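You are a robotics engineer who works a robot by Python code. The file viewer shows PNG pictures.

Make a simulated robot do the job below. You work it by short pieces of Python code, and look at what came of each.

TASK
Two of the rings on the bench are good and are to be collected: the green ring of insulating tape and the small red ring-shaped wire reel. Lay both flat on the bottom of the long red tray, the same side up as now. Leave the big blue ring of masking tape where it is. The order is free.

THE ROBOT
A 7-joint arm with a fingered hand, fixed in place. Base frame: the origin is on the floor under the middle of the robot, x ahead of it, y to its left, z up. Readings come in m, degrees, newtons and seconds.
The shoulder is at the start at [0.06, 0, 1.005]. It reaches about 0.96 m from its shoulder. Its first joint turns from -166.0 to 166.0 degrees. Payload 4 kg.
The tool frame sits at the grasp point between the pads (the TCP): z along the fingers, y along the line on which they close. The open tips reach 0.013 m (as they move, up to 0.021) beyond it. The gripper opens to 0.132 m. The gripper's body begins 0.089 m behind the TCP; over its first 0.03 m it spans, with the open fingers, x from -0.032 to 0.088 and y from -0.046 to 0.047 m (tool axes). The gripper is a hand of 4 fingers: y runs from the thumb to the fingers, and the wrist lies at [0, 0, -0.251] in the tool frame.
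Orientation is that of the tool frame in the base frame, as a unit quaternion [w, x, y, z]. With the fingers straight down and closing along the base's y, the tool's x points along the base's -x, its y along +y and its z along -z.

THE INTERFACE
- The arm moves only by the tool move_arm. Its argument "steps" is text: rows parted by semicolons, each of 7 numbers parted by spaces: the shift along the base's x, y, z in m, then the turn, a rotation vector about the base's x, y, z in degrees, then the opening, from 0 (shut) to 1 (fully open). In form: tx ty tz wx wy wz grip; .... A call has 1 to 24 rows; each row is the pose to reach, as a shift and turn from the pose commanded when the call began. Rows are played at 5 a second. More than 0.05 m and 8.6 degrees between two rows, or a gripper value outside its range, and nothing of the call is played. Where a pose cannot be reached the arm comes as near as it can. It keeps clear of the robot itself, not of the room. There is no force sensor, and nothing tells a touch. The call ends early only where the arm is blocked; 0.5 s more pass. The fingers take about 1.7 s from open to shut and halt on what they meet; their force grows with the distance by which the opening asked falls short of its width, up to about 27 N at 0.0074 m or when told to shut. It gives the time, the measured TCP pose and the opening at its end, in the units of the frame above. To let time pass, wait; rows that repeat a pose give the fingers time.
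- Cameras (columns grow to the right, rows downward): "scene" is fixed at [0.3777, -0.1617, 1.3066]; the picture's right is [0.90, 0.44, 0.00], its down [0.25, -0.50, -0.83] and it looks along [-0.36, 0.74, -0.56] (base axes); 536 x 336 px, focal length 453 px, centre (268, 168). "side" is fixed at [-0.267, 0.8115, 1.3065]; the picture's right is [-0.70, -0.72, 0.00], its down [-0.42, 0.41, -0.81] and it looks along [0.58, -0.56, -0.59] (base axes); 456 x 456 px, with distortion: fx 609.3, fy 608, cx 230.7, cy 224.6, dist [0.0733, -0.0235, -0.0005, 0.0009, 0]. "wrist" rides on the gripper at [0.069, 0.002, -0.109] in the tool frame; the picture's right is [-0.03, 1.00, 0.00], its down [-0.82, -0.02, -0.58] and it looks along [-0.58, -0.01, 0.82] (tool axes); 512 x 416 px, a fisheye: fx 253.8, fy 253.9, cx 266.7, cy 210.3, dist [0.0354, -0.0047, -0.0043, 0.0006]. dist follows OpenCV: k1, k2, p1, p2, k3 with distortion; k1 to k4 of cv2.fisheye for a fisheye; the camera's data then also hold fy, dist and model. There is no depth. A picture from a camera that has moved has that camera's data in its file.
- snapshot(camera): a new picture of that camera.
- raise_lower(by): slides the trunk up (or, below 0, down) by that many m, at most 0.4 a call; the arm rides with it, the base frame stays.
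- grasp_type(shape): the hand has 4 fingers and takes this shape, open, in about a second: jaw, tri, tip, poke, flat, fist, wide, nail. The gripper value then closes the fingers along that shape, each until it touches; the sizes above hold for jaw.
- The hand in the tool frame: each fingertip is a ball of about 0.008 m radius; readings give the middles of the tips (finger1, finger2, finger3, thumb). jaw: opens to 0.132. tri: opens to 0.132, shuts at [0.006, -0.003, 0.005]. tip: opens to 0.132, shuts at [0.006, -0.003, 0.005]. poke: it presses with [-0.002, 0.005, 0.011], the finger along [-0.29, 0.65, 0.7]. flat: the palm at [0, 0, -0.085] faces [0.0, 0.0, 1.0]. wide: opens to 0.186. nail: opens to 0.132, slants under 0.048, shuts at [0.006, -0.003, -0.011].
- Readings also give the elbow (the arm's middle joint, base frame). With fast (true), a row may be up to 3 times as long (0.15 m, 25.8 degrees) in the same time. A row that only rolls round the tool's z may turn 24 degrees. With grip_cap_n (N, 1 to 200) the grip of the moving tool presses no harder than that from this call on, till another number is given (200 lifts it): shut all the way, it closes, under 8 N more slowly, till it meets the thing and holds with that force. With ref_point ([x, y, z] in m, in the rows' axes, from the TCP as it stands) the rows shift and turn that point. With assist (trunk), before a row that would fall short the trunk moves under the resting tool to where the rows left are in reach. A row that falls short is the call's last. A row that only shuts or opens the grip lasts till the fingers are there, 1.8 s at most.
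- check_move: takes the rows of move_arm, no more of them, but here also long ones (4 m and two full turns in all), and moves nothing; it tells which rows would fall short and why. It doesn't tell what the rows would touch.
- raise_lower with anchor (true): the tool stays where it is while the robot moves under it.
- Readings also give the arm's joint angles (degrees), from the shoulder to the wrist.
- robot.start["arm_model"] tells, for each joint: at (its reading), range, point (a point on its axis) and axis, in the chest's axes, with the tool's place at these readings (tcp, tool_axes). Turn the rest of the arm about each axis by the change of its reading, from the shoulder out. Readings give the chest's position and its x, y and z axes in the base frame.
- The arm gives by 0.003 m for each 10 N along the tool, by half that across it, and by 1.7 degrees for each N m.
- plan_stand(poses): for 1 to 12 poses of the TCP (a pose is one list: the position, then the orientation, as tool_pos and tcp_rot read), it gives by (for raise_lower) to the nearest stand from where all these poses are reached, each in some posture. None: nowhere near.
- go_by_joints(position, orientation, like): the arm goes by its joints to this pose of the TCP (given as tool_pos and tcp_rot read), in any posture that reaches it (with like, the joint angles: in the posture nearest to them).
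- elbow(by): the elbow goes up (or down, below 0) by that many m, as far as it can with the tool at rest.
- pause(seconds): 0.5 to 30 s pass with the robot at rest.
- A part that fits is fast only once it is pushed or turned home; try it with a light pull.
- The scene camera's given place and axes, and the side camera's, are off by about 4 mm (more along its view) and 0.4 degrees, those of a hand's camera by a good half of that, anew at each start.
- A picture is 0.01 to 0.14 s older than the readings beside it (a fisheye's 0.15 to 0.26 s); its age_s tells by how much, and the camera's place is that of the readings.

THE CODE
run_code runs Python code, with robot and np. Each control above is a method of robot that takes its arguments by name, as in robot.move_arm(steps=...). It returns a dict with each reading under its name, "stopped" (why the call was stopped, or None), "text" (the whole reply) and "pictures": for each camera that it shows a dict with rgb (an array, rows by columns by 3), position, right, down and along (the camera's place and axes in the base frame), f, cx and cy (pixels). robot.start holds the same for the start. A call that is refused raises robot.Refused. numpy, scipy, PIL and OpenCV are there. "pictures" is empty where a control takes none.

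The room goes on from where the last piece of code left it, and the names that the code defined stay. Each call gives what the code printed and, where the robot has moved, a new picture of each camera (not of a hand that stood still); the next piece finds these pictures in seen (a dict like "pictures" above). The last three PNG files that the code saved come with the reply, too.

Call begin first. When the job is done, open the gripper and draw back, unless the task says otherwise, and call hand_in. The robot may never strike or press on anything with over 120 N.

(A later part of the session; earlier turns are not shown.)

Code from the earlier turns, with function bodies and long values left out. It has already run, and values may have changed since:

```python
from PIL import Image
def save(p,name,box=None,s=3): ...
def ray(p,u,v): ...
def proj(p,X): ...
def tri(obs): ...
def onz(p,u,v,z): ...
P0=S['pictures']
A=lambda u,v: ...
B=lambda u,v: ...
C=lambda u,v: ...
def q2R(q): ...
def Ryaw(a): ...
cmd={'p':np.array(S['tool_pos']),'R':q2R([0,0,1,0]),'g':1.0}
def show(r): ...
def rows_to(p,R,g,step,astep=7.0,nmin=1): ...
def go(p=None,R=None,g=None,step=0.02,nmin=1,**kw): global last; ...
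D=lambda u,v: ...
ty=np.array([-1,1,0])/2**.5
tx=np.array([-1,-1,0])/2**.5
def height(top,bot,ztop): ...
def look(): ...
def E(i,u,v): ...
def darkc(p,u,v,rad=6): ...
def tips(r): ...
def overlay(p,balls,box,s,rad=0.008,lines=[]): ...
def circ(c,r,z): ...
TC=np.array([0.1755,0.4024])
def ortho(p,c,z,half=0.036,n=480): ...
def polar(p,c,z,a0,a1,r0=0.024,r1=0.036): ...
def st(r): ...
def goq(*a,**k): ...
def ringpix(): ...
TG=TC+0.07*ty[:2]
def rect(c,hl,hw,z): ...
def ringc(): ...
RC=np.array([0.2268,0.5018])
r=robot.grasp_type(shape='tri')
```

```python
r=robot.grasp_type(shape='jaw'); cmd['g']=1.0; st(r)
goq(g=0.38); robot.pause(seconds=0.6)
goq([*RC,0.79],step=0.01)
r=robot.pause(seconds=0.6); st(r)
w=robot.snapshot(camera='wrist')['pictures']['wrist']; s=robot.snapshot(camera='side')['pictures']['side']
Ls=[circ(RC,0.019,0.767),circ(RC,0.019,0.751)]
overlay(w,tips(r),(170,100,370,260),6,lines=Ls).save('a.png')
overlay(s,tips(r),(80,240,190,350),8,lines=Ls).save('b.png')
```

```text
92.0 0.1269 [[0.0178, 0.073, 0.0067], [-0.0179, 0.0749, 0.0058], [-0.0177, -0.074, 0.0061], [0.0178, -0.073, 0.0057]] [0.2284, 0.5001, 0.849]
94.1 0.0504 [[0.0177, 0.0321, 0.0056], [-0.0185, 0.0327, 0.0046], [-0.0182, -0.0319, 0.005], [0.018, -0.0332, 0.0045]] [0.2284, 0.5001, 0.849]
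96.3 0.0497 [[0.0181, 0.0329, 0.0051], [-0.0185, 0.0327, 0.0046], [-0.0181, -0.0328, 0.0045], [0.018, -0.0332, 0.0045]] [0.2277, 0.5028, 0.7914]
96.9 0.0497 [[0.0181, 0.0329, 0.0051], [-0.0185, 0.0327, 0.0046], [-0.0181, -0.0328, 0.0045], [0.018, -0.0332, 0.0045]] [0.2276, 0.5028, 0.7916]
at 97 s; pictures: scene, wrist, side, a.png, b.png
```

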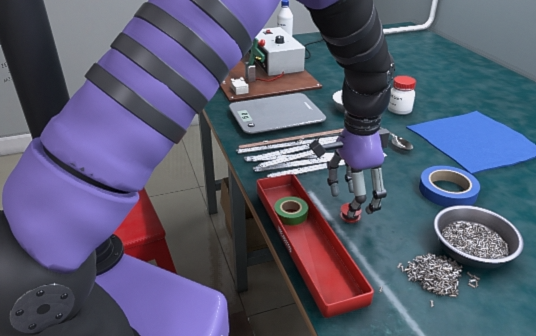

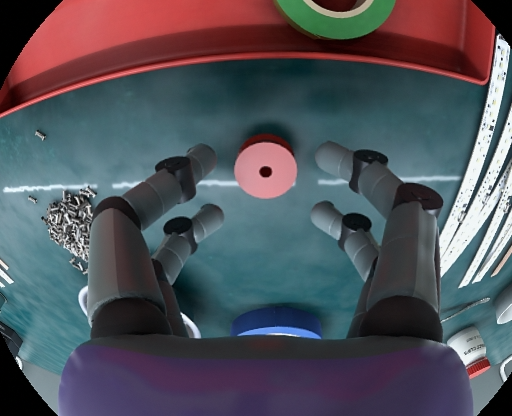

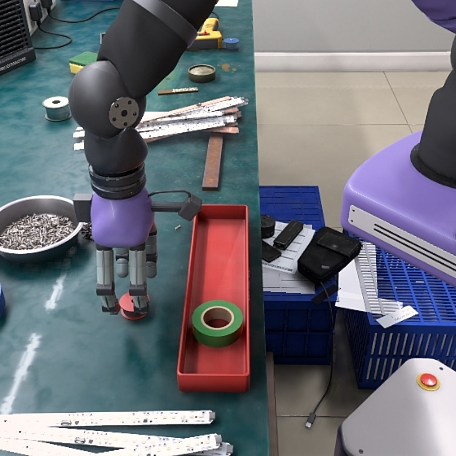

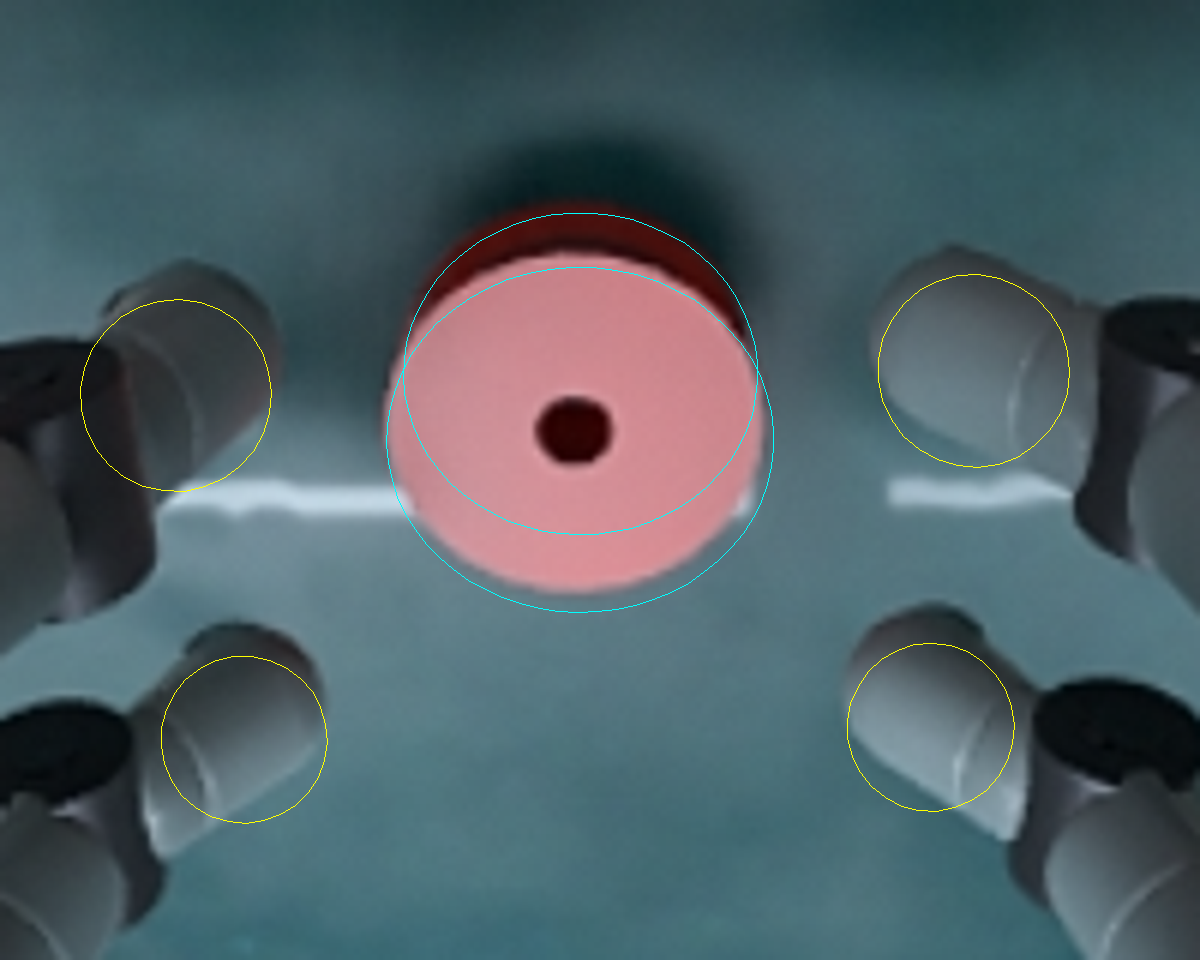

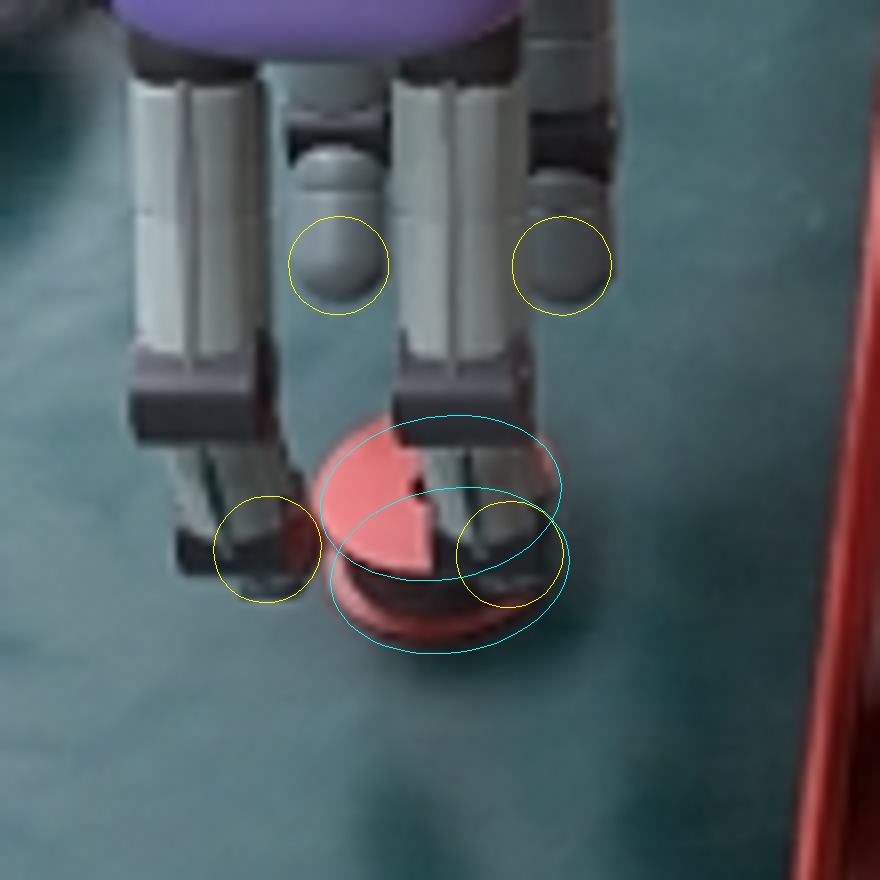

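```python
goq([*RC,0.772],step=0.005)
r=goq([*RC,0.7645],step=0.002); r=robot.pause(seconds=0.6); st(r)
r=goq(g=0.0,grip_cap_n=8)
for i in range(2): r=robot.pause(seconds=1.0); st(r)
zr=r['tool_pos'][2]
w=robot.snapshot(camera='wrist')['pictures']['wrist']; s=robot.snapshot(camera='scene')['pictures']['scene']
overlay(w,tips(r),(170,100,370,260),6).save('a.png')
overlay(s,[],(310,165,400,245),10).save('b.png')
```

```text
98.0 0.0497 [[0.0181, 0.0329, 0.0051], [-0.0185, 0.0327, 0.0046], [-0.0181, -0.0328, 0.0045], [0.018, -0.0332, 0.0045]] [0.2271, 0.5017, 0.7734]
99.1 0.0497 [[0.0181, 0.0329, 0.0051], [-0.0185, 0.0327, 0.0046], [-0.0181, -0.0328, 0.0045], [0.018, -0.0332, 0.0045]] [0.2273, 0.5022, 0.7639]
99.7 0.0497 [[0.0181, 0.0329, 0.0051], [-0.0185, 0.0327, 0.0046], [-0.0181, -0.0328, 0.0045], [0.018, -0.0332, 0.0045]] [0.2274, 0.5022, 0.7641]
101.4 0.0178 [[0.0181, 0.0171, 0.0059], [-0.0183, 0.0185, 0.0062], [-0.0182, -0.0184, 0.0046], [0.019, -0.0169, 0.006]] [0.2272, 0.5024, 0.7643]
102.4 0.0173 [[0.0188, 0.0172, 0.0044], [-0.0174, 0.0173, 0.0049], [-0.0177, -0.0161, 0.0056], [0.0198, -0.0156, 0.0046]] [0.2274, 0.5022, 0.764]
103.4 0.0173 [[0.0188, 0.0172, 0.0044], [-0.0174, 0.0173, 0.0049], [-0.0177, -0.0161, 0.0056], [0.0198, -0.0156, 0.0046]] [0.2274, 0.5022, 0.764]
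at 103 s; pictures: scene, wrist, side, a.png, b.png
```

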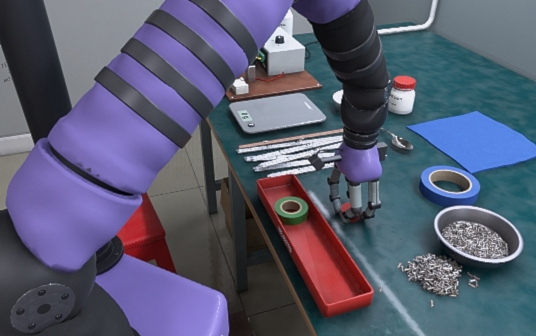

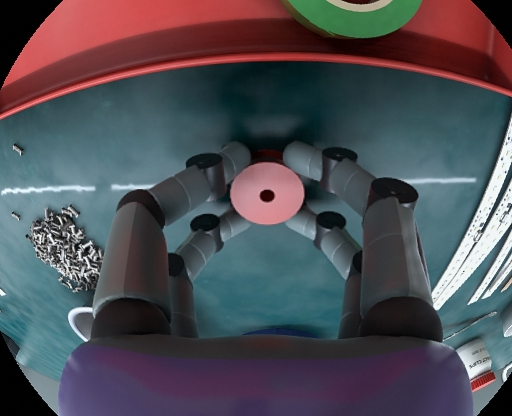

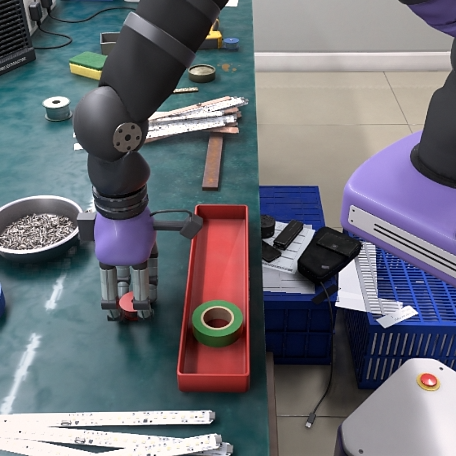

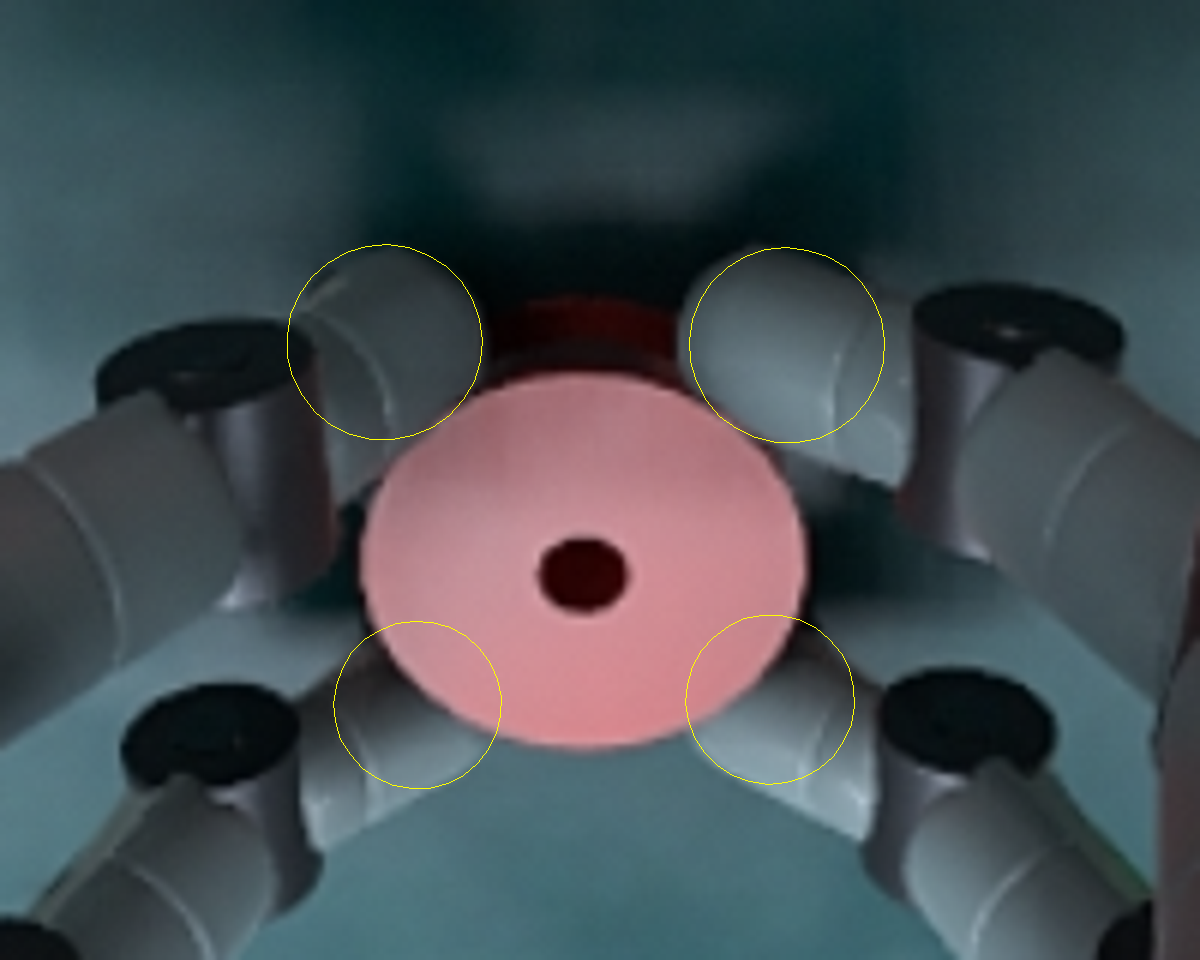

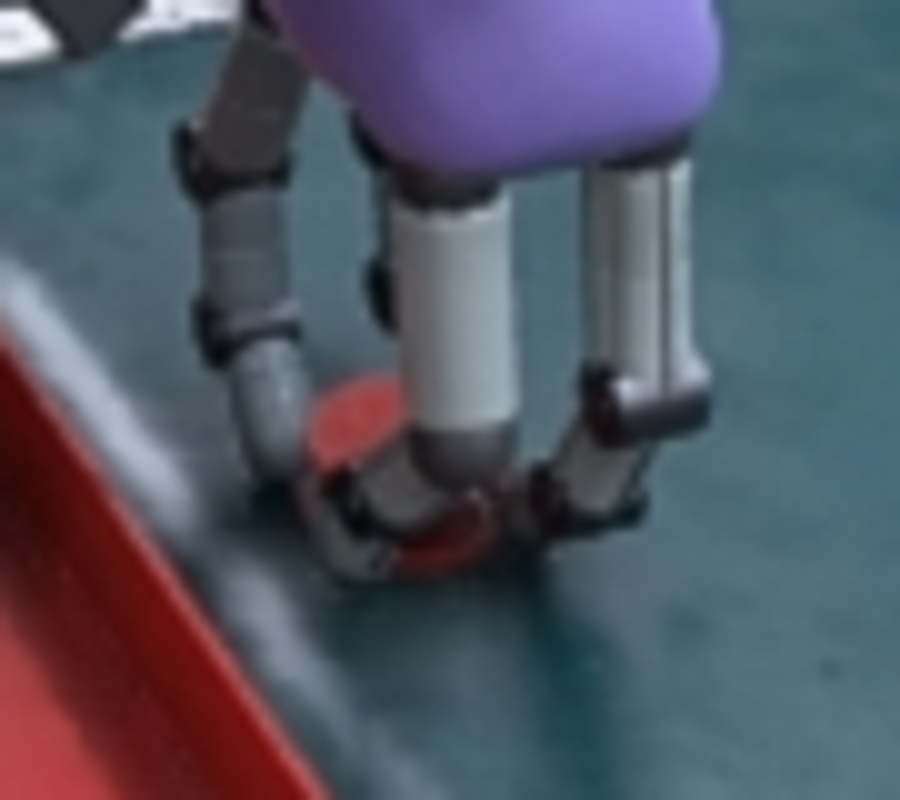

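```python
def hole():
    w=robot.snapshot(camera='wrist')['pictures']['wrist']
    return np.round(darkc(w,267,195.5,rad=13)[1:],1)
print(hole())
p0=cmd['p'].copy()
goq(p0+[0,0,0.007],step=0.002); print(hole())
for d in (tx*0.010,-tx*0.010,ty*0.012,0*ty):
    goq(p0+[0,0,0.007]+d,step=0.012); print(hole())
st(robot.pause(seconds=3)); print(hole())
```

```text
[266.7 195.3]
104.7 0.0173 [[0.0188, 0.0172, 0.0044], [-0.0174, 0.0173, 0.0049], [-0.0177, -0.0161, 0.0056], [0.0198, -0.0156, 0.0046]] [0.2256, 0.5026, 0.7715]
[267.1 195.1]
105.2 0.0173 [[0.0188, 0.0172, 0.0044], [-0.0174, 0.0173, 0.0049], [-0.0177, -0.0161, 0.0056], [0.0198, -0.0156, 0.0046]] [0.218, 0.4952, 0.771]
[267.1 195.1]
106.0 0.0173 [[0.0188, 0.0172, 0.0044], [-0.0174, 0.0173, 0.0049], [-0.0177, -0.0161, 0.0056], [0.0198, -0.0156, 0.0046]] [0.2327, 0.5083, 0.7716]
[267.1 195.1]
106.9 0.0173 [[0.0188, 0.0172, 0.0044], [-0.0174, 0.0173, 0.0049], [-0.0177, -0.0161, 0.0056], [0.0198, -0.0156, 0.0046]] [0.2162, 0.5087, 0.7714]
[267.1 195.1]
107.5 0.0173 [[0.0188, 0.0172, 0.0044], [-0.0174, 0.0173, 0.0049], [-0.0177, -0.0161, 0.0056], [0.0198, -0.0156, 0.0046]] [0.2253, 0.4997, 0.7707]
[267.1 195.1]
110.5 0.0175 [[0.0188, 0.0172, 0.0044], [-0.0174, 0.0173, 0.0049], [-0.0185, -0.0151, 0.0047], [0.0183, -0.015, 0.0054]] [0.2251, 0.4999, 0.7707]
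[268.3 195.2]
at 110 s; pictures: scene, wrist, side
```

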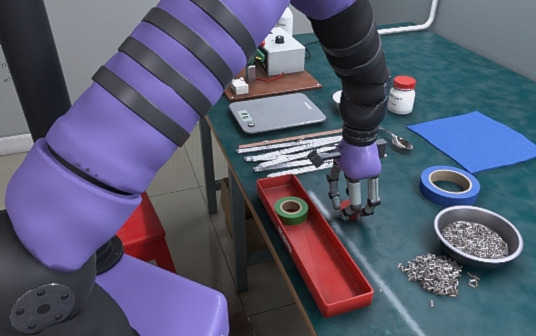

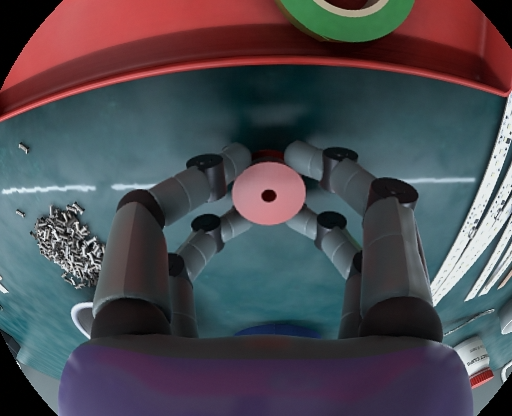

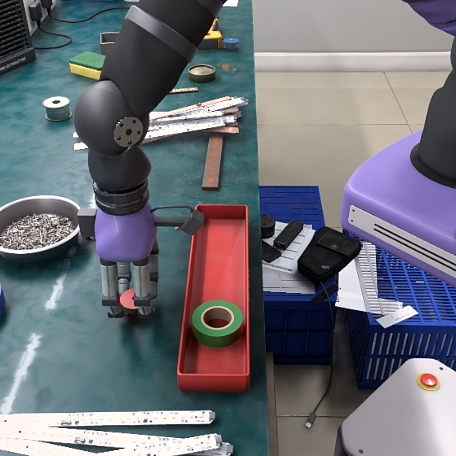

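```python
TR=TC-0.05*ty[:2]
goq([*RC,0.808],step=0.005); print(hole())
goq([*TR,0.808],step=0.007); print(hole())
goq([*TR,0.795],step=0.004); r=robot.pause(seconds=0.5); st(r); print(hole(), (np.array(r['tool_pos'][:2])-TC)@tx[:2])
s=robot.snapshot(camera='side')['pictures']['side']; save(s,'a.png',(160,190,280,400),5)
```

```text
112.3 0.0175 [[0.0188, 0.0172, 0.0044], [-0.0174, 0.0173, 0.0049], [-0.0185, -0.0151, 0.0047], [0.0183, -0.015, 0.0054]] [0.2272, 0.501, 0.8075]
[268.3 195.3]
116.7 0.0175 [[0.0188, 0.0172, 0.0044], [-0.0174, 0.0173, 0.0049], [-0.0179, -0.0157, 0.0041], [0.0183, -0.015, 0.0054]] [0.2101, 0.3689, 0.8077]
[268.4 195.2]
117.8 0.018 [[0.0188, 0.0172, 0.0044], [-0.0174, 0.0173, 0.0049], [-0.0185, -0.0154, 0.005], [0.0194, -0.0148, 0.0045]] [0.2111, 0.367, 0.7962]
118.3 0.018 [[0.0188, 0.0172, 0.0044], [-0.0174, 0.0173, 0.0049], [-0.0185, -0.0154, 0.005], [0.0194, -0.0148, 0.0045]] [0.211, 0.367, 0.7963]
[267.8 195.3] -7.071067811866741e-05
at 118 s; pictures: scene, wrist, side, a.png
```

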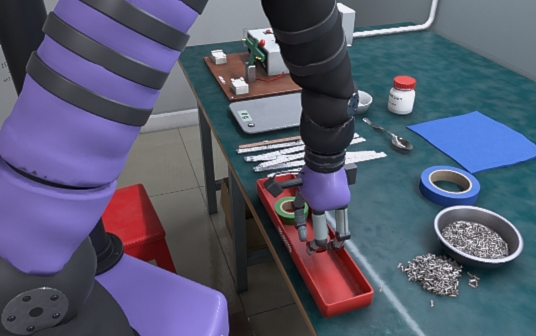

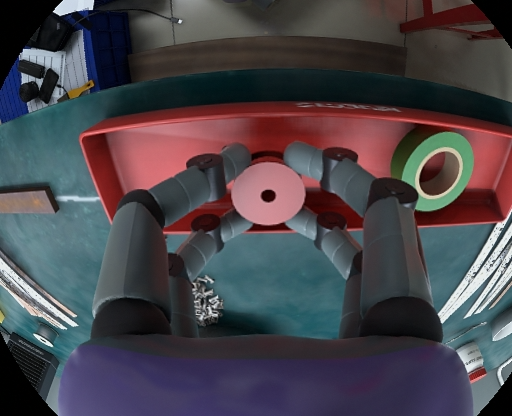

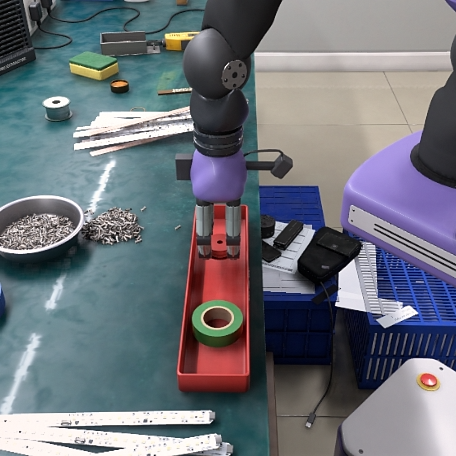

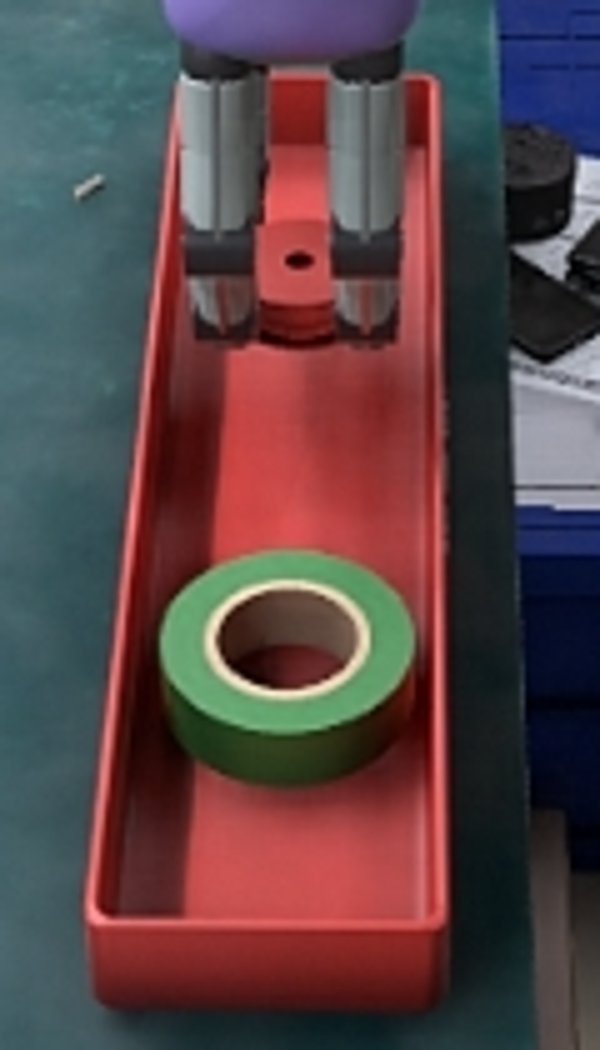

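```python
for z in (0.78,0.771,0.768,0.7665):
    r=goq([*TR,z],step=0.003); r=robot.pause(seconds=0.5); print('  lat',round((np.array(r['tool_pos'][:2])-TC)@tx[:2],4),r['tool_pos'],hole())
```

```text
120.0 0.018 [[0.0188, 0.0172, 0.0044], [-0.0174, 0.0173, 0.0049], [-0.0179, -0.0156, 0.0042], [0.0194, -0.0148, 0.0045]] [0.2113, 0.3663, 0.7799]
  lat 0.0001 [0.2114, 0.3664, 0.7794] [267.8 195.4]
121.5 0.018 [[0.0188, 0.0172, 0.0044], [-0.0174, 0.0173, 0.0049], [-0.0179, -0.0156, 0.0042], [0.0194, -0.0148, 0.0045]] [0.2113, 0.3673, 0.7714]
  lat -0.0004 [0.2112, 0.3673, 0.7715] [267.8 195.4]
122.8 0.0179 [[0.0188, 0.0172, 0.0044], [-0.0174, 0.0173, 0.0049], [-0.0179, -0.0156, 0.0042], [0.0194, -0.0148, 0.0045]] [0.2118, 0.3666, 0.7681]
  lat -0.0004 [0.2118, 0.3667, 0.7682] [268.  195.3]
123.6 0.0179 [[0.0188, 0.0172, 0.0044], [-0.0174, 0.0173, 0.0049], [-0.0174, -0.0149, 0.0057], [0.0194, -0.0148, 0.0045]] [0.2117, 0.3668, 0.7678]
  lat -0.0005 [0.2118, 0.3668, 0.7676] [267.8 195.5]
at 124 s; pictures: scene, wrist, side
```

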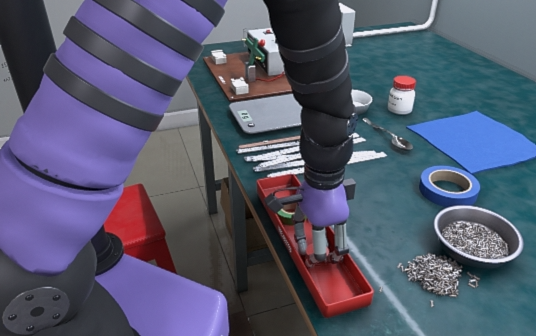

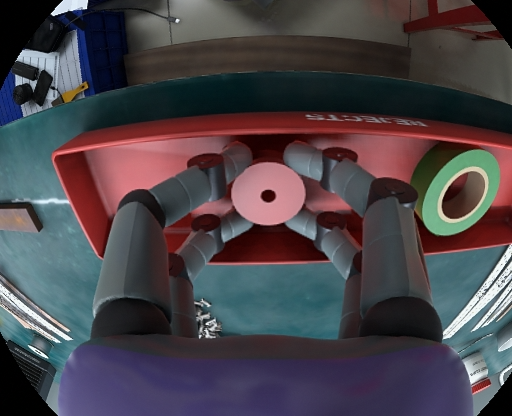

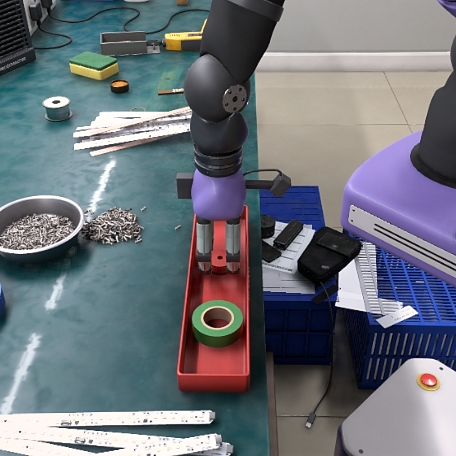

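```python
r=goq(g=0.33); r=robot.pause(seconds=0.8); st(r); print(hole())
assert r['gripper_width']>0.038
goq([*TR,0.79],step=0.004); goq([*TR,0.87],step=0.012)
goq(g=1.0)
goq([TC[0]+0.03,TC[1]+0.03,0.97],step=0.02)
r=robot.pause(seconds=1.5); st(r)
```

```text
126.2 0.0456 [[0.0185, 0.0317, 0.005], [-0.0177, 0.0326, 0.0049], [-0.0173, -0.0317, 0.0047], [0.017, -0.0299, 0.0062]] [0.2116, 0.3671, 0.7682]
127.0 0.0435 [[0.0182, 0.0288, 0.004], [-0.0183, 0.0282, 0.0047], [-0.017, -0.0299, 0.005], [0.0179, -0.0305, 0.0053]] [0.2119, 0.3668, 0.7671]
[266.6 195. ]
128.6 0.0434 [[0.0176, 0.0298, 0.0065], [-0.0184, 0.0305, 0.0051], [-0.0179, -0.0298, 0.0065], [0.0179, -0.0305, 0.0053]] [0.211, 0.3672, 0.7906]
130.4 0.0434 [[0.0176, 0.0298, 0.0065], [-0.0184, 0.0305, 0.0051], [-0.0179, -0.0298, 0.0065], [0.0179, -0.0305, 0.0053]] [0.2097, 0.3647, 0.8698]
131.9 0.131 [[0.0183, 0.074, 0.0046], [-0.0182, 0.0754, 0.0051], [-0.0178, -0.0738, 0.0053], [0.018, -0.0746, 0.005]] [0.2096, 0.3647, 0.8696]
133.6 0.131 [[0.0183, 0.074, 0.0046], [-0.0182, 0.0754, 0.0051], [-0.0178, -0.0738, 0.0053], [0.018, -0.0746, 0.005]] [0.2044, 0.4325, 0.9703]
135.1 0.131 [[0.0183, 0.074, 0.0046], [-0.0182, 0.0754, 0.0051], [-0.0178, -0.0738, 0.0053], [0.018, -0.0746, 0.005]] [0.2049, 0.4323, 0.97]
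at 135 s; pictures: scene, wrist, side
```

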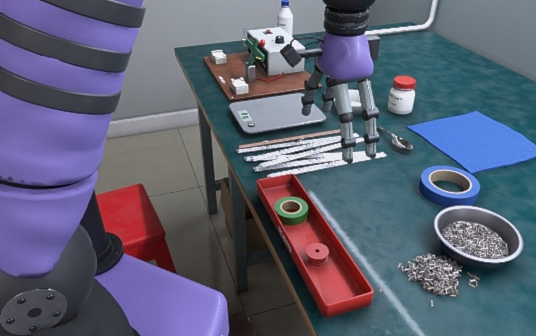

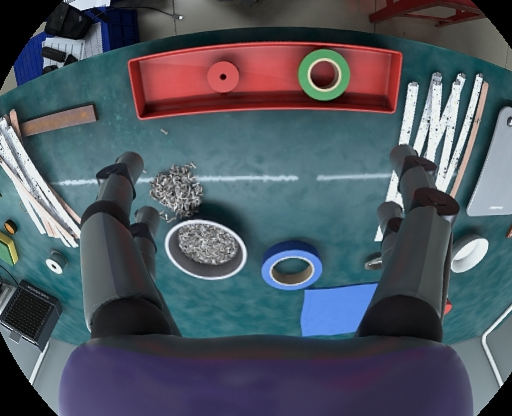

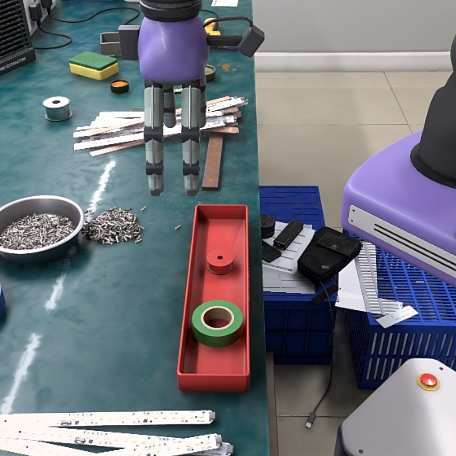

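```python
Ls=[circ(TG,0.0305,0.7735),circ(TR,0.019,0.7705)]
a=overlay(seen['side'],[],(165,195,265,400),5,lines=Ls); b=overlay(seen['scene'],[],(250,165,385,325),6,lines=Ls)
im=Image.new('RGB',(a.width+b.width,a.height)); im.paste(a,(0,0)); im.paste(b,(a.width,0)); im.save('a.png')
df=lambda c:np.clip(np.abs(seen[c]['rgb'].astype(int)-P0[c]['rgb']).max(2)*3,0,255).astype(np.uint8)
im=Image.new('L',(536+456,456)); im.paste(Image.fromarray(df('scene')),(0,0)); im.paste(Image.fromarray(df('side')),(536,0)); im.resize((1488,684)).save('b.png')
```

```text
at 135 s; pictures: a.png, b.png
```

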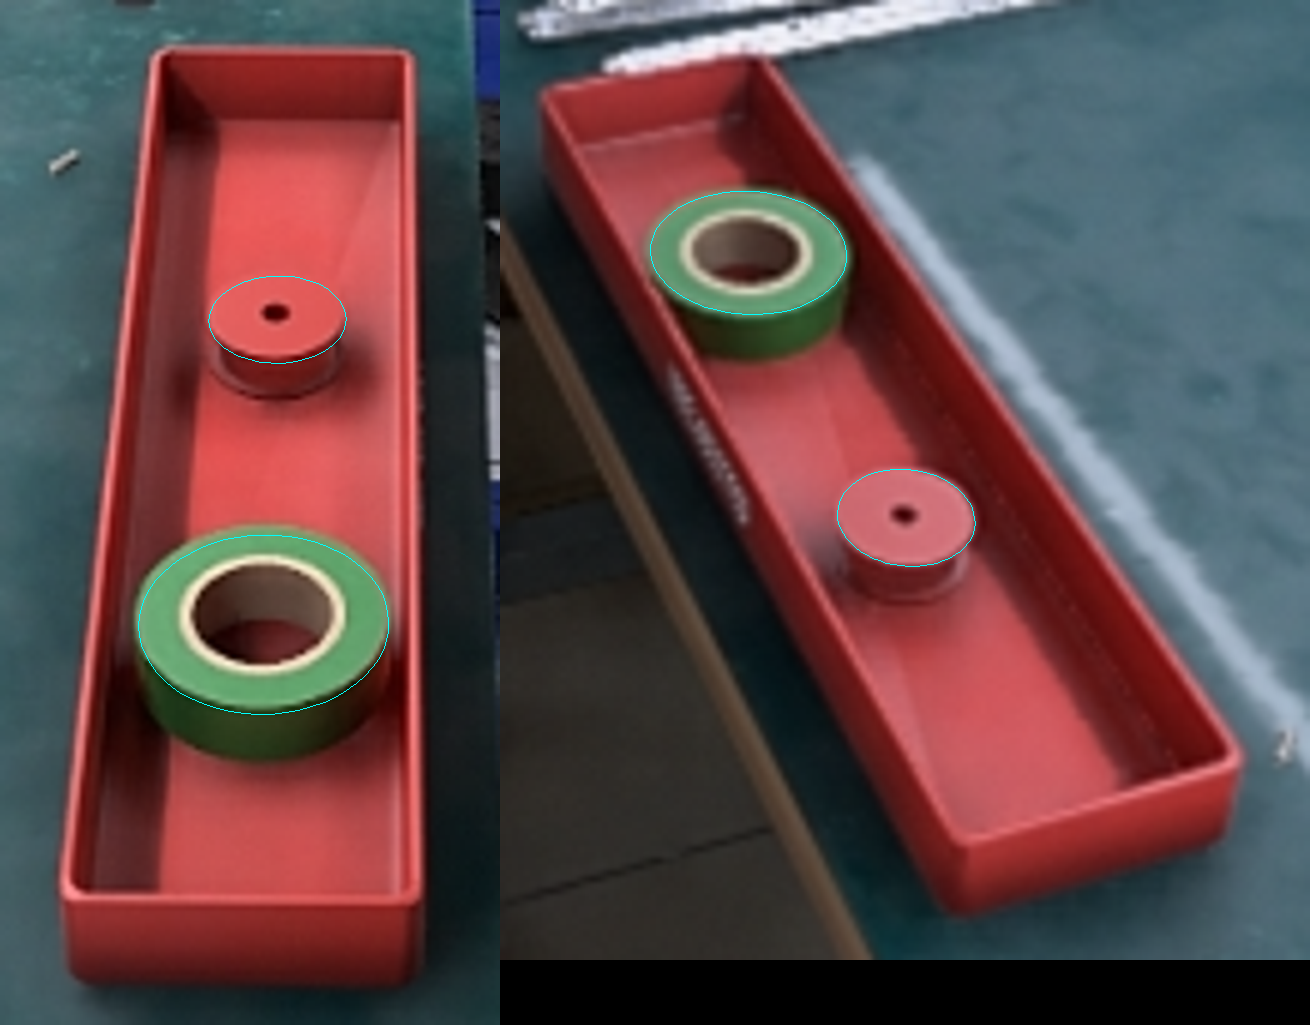

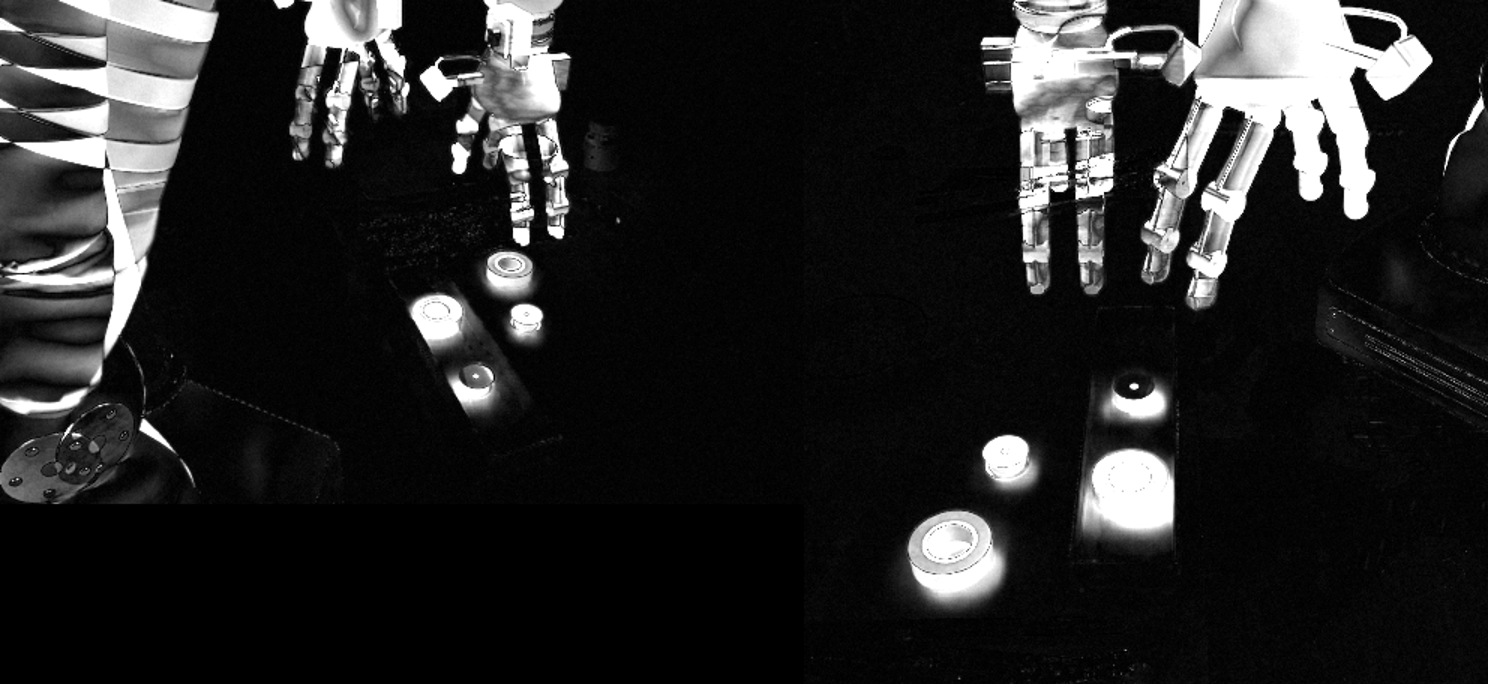

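Request:
hand_in()

```text
Handed in.
```

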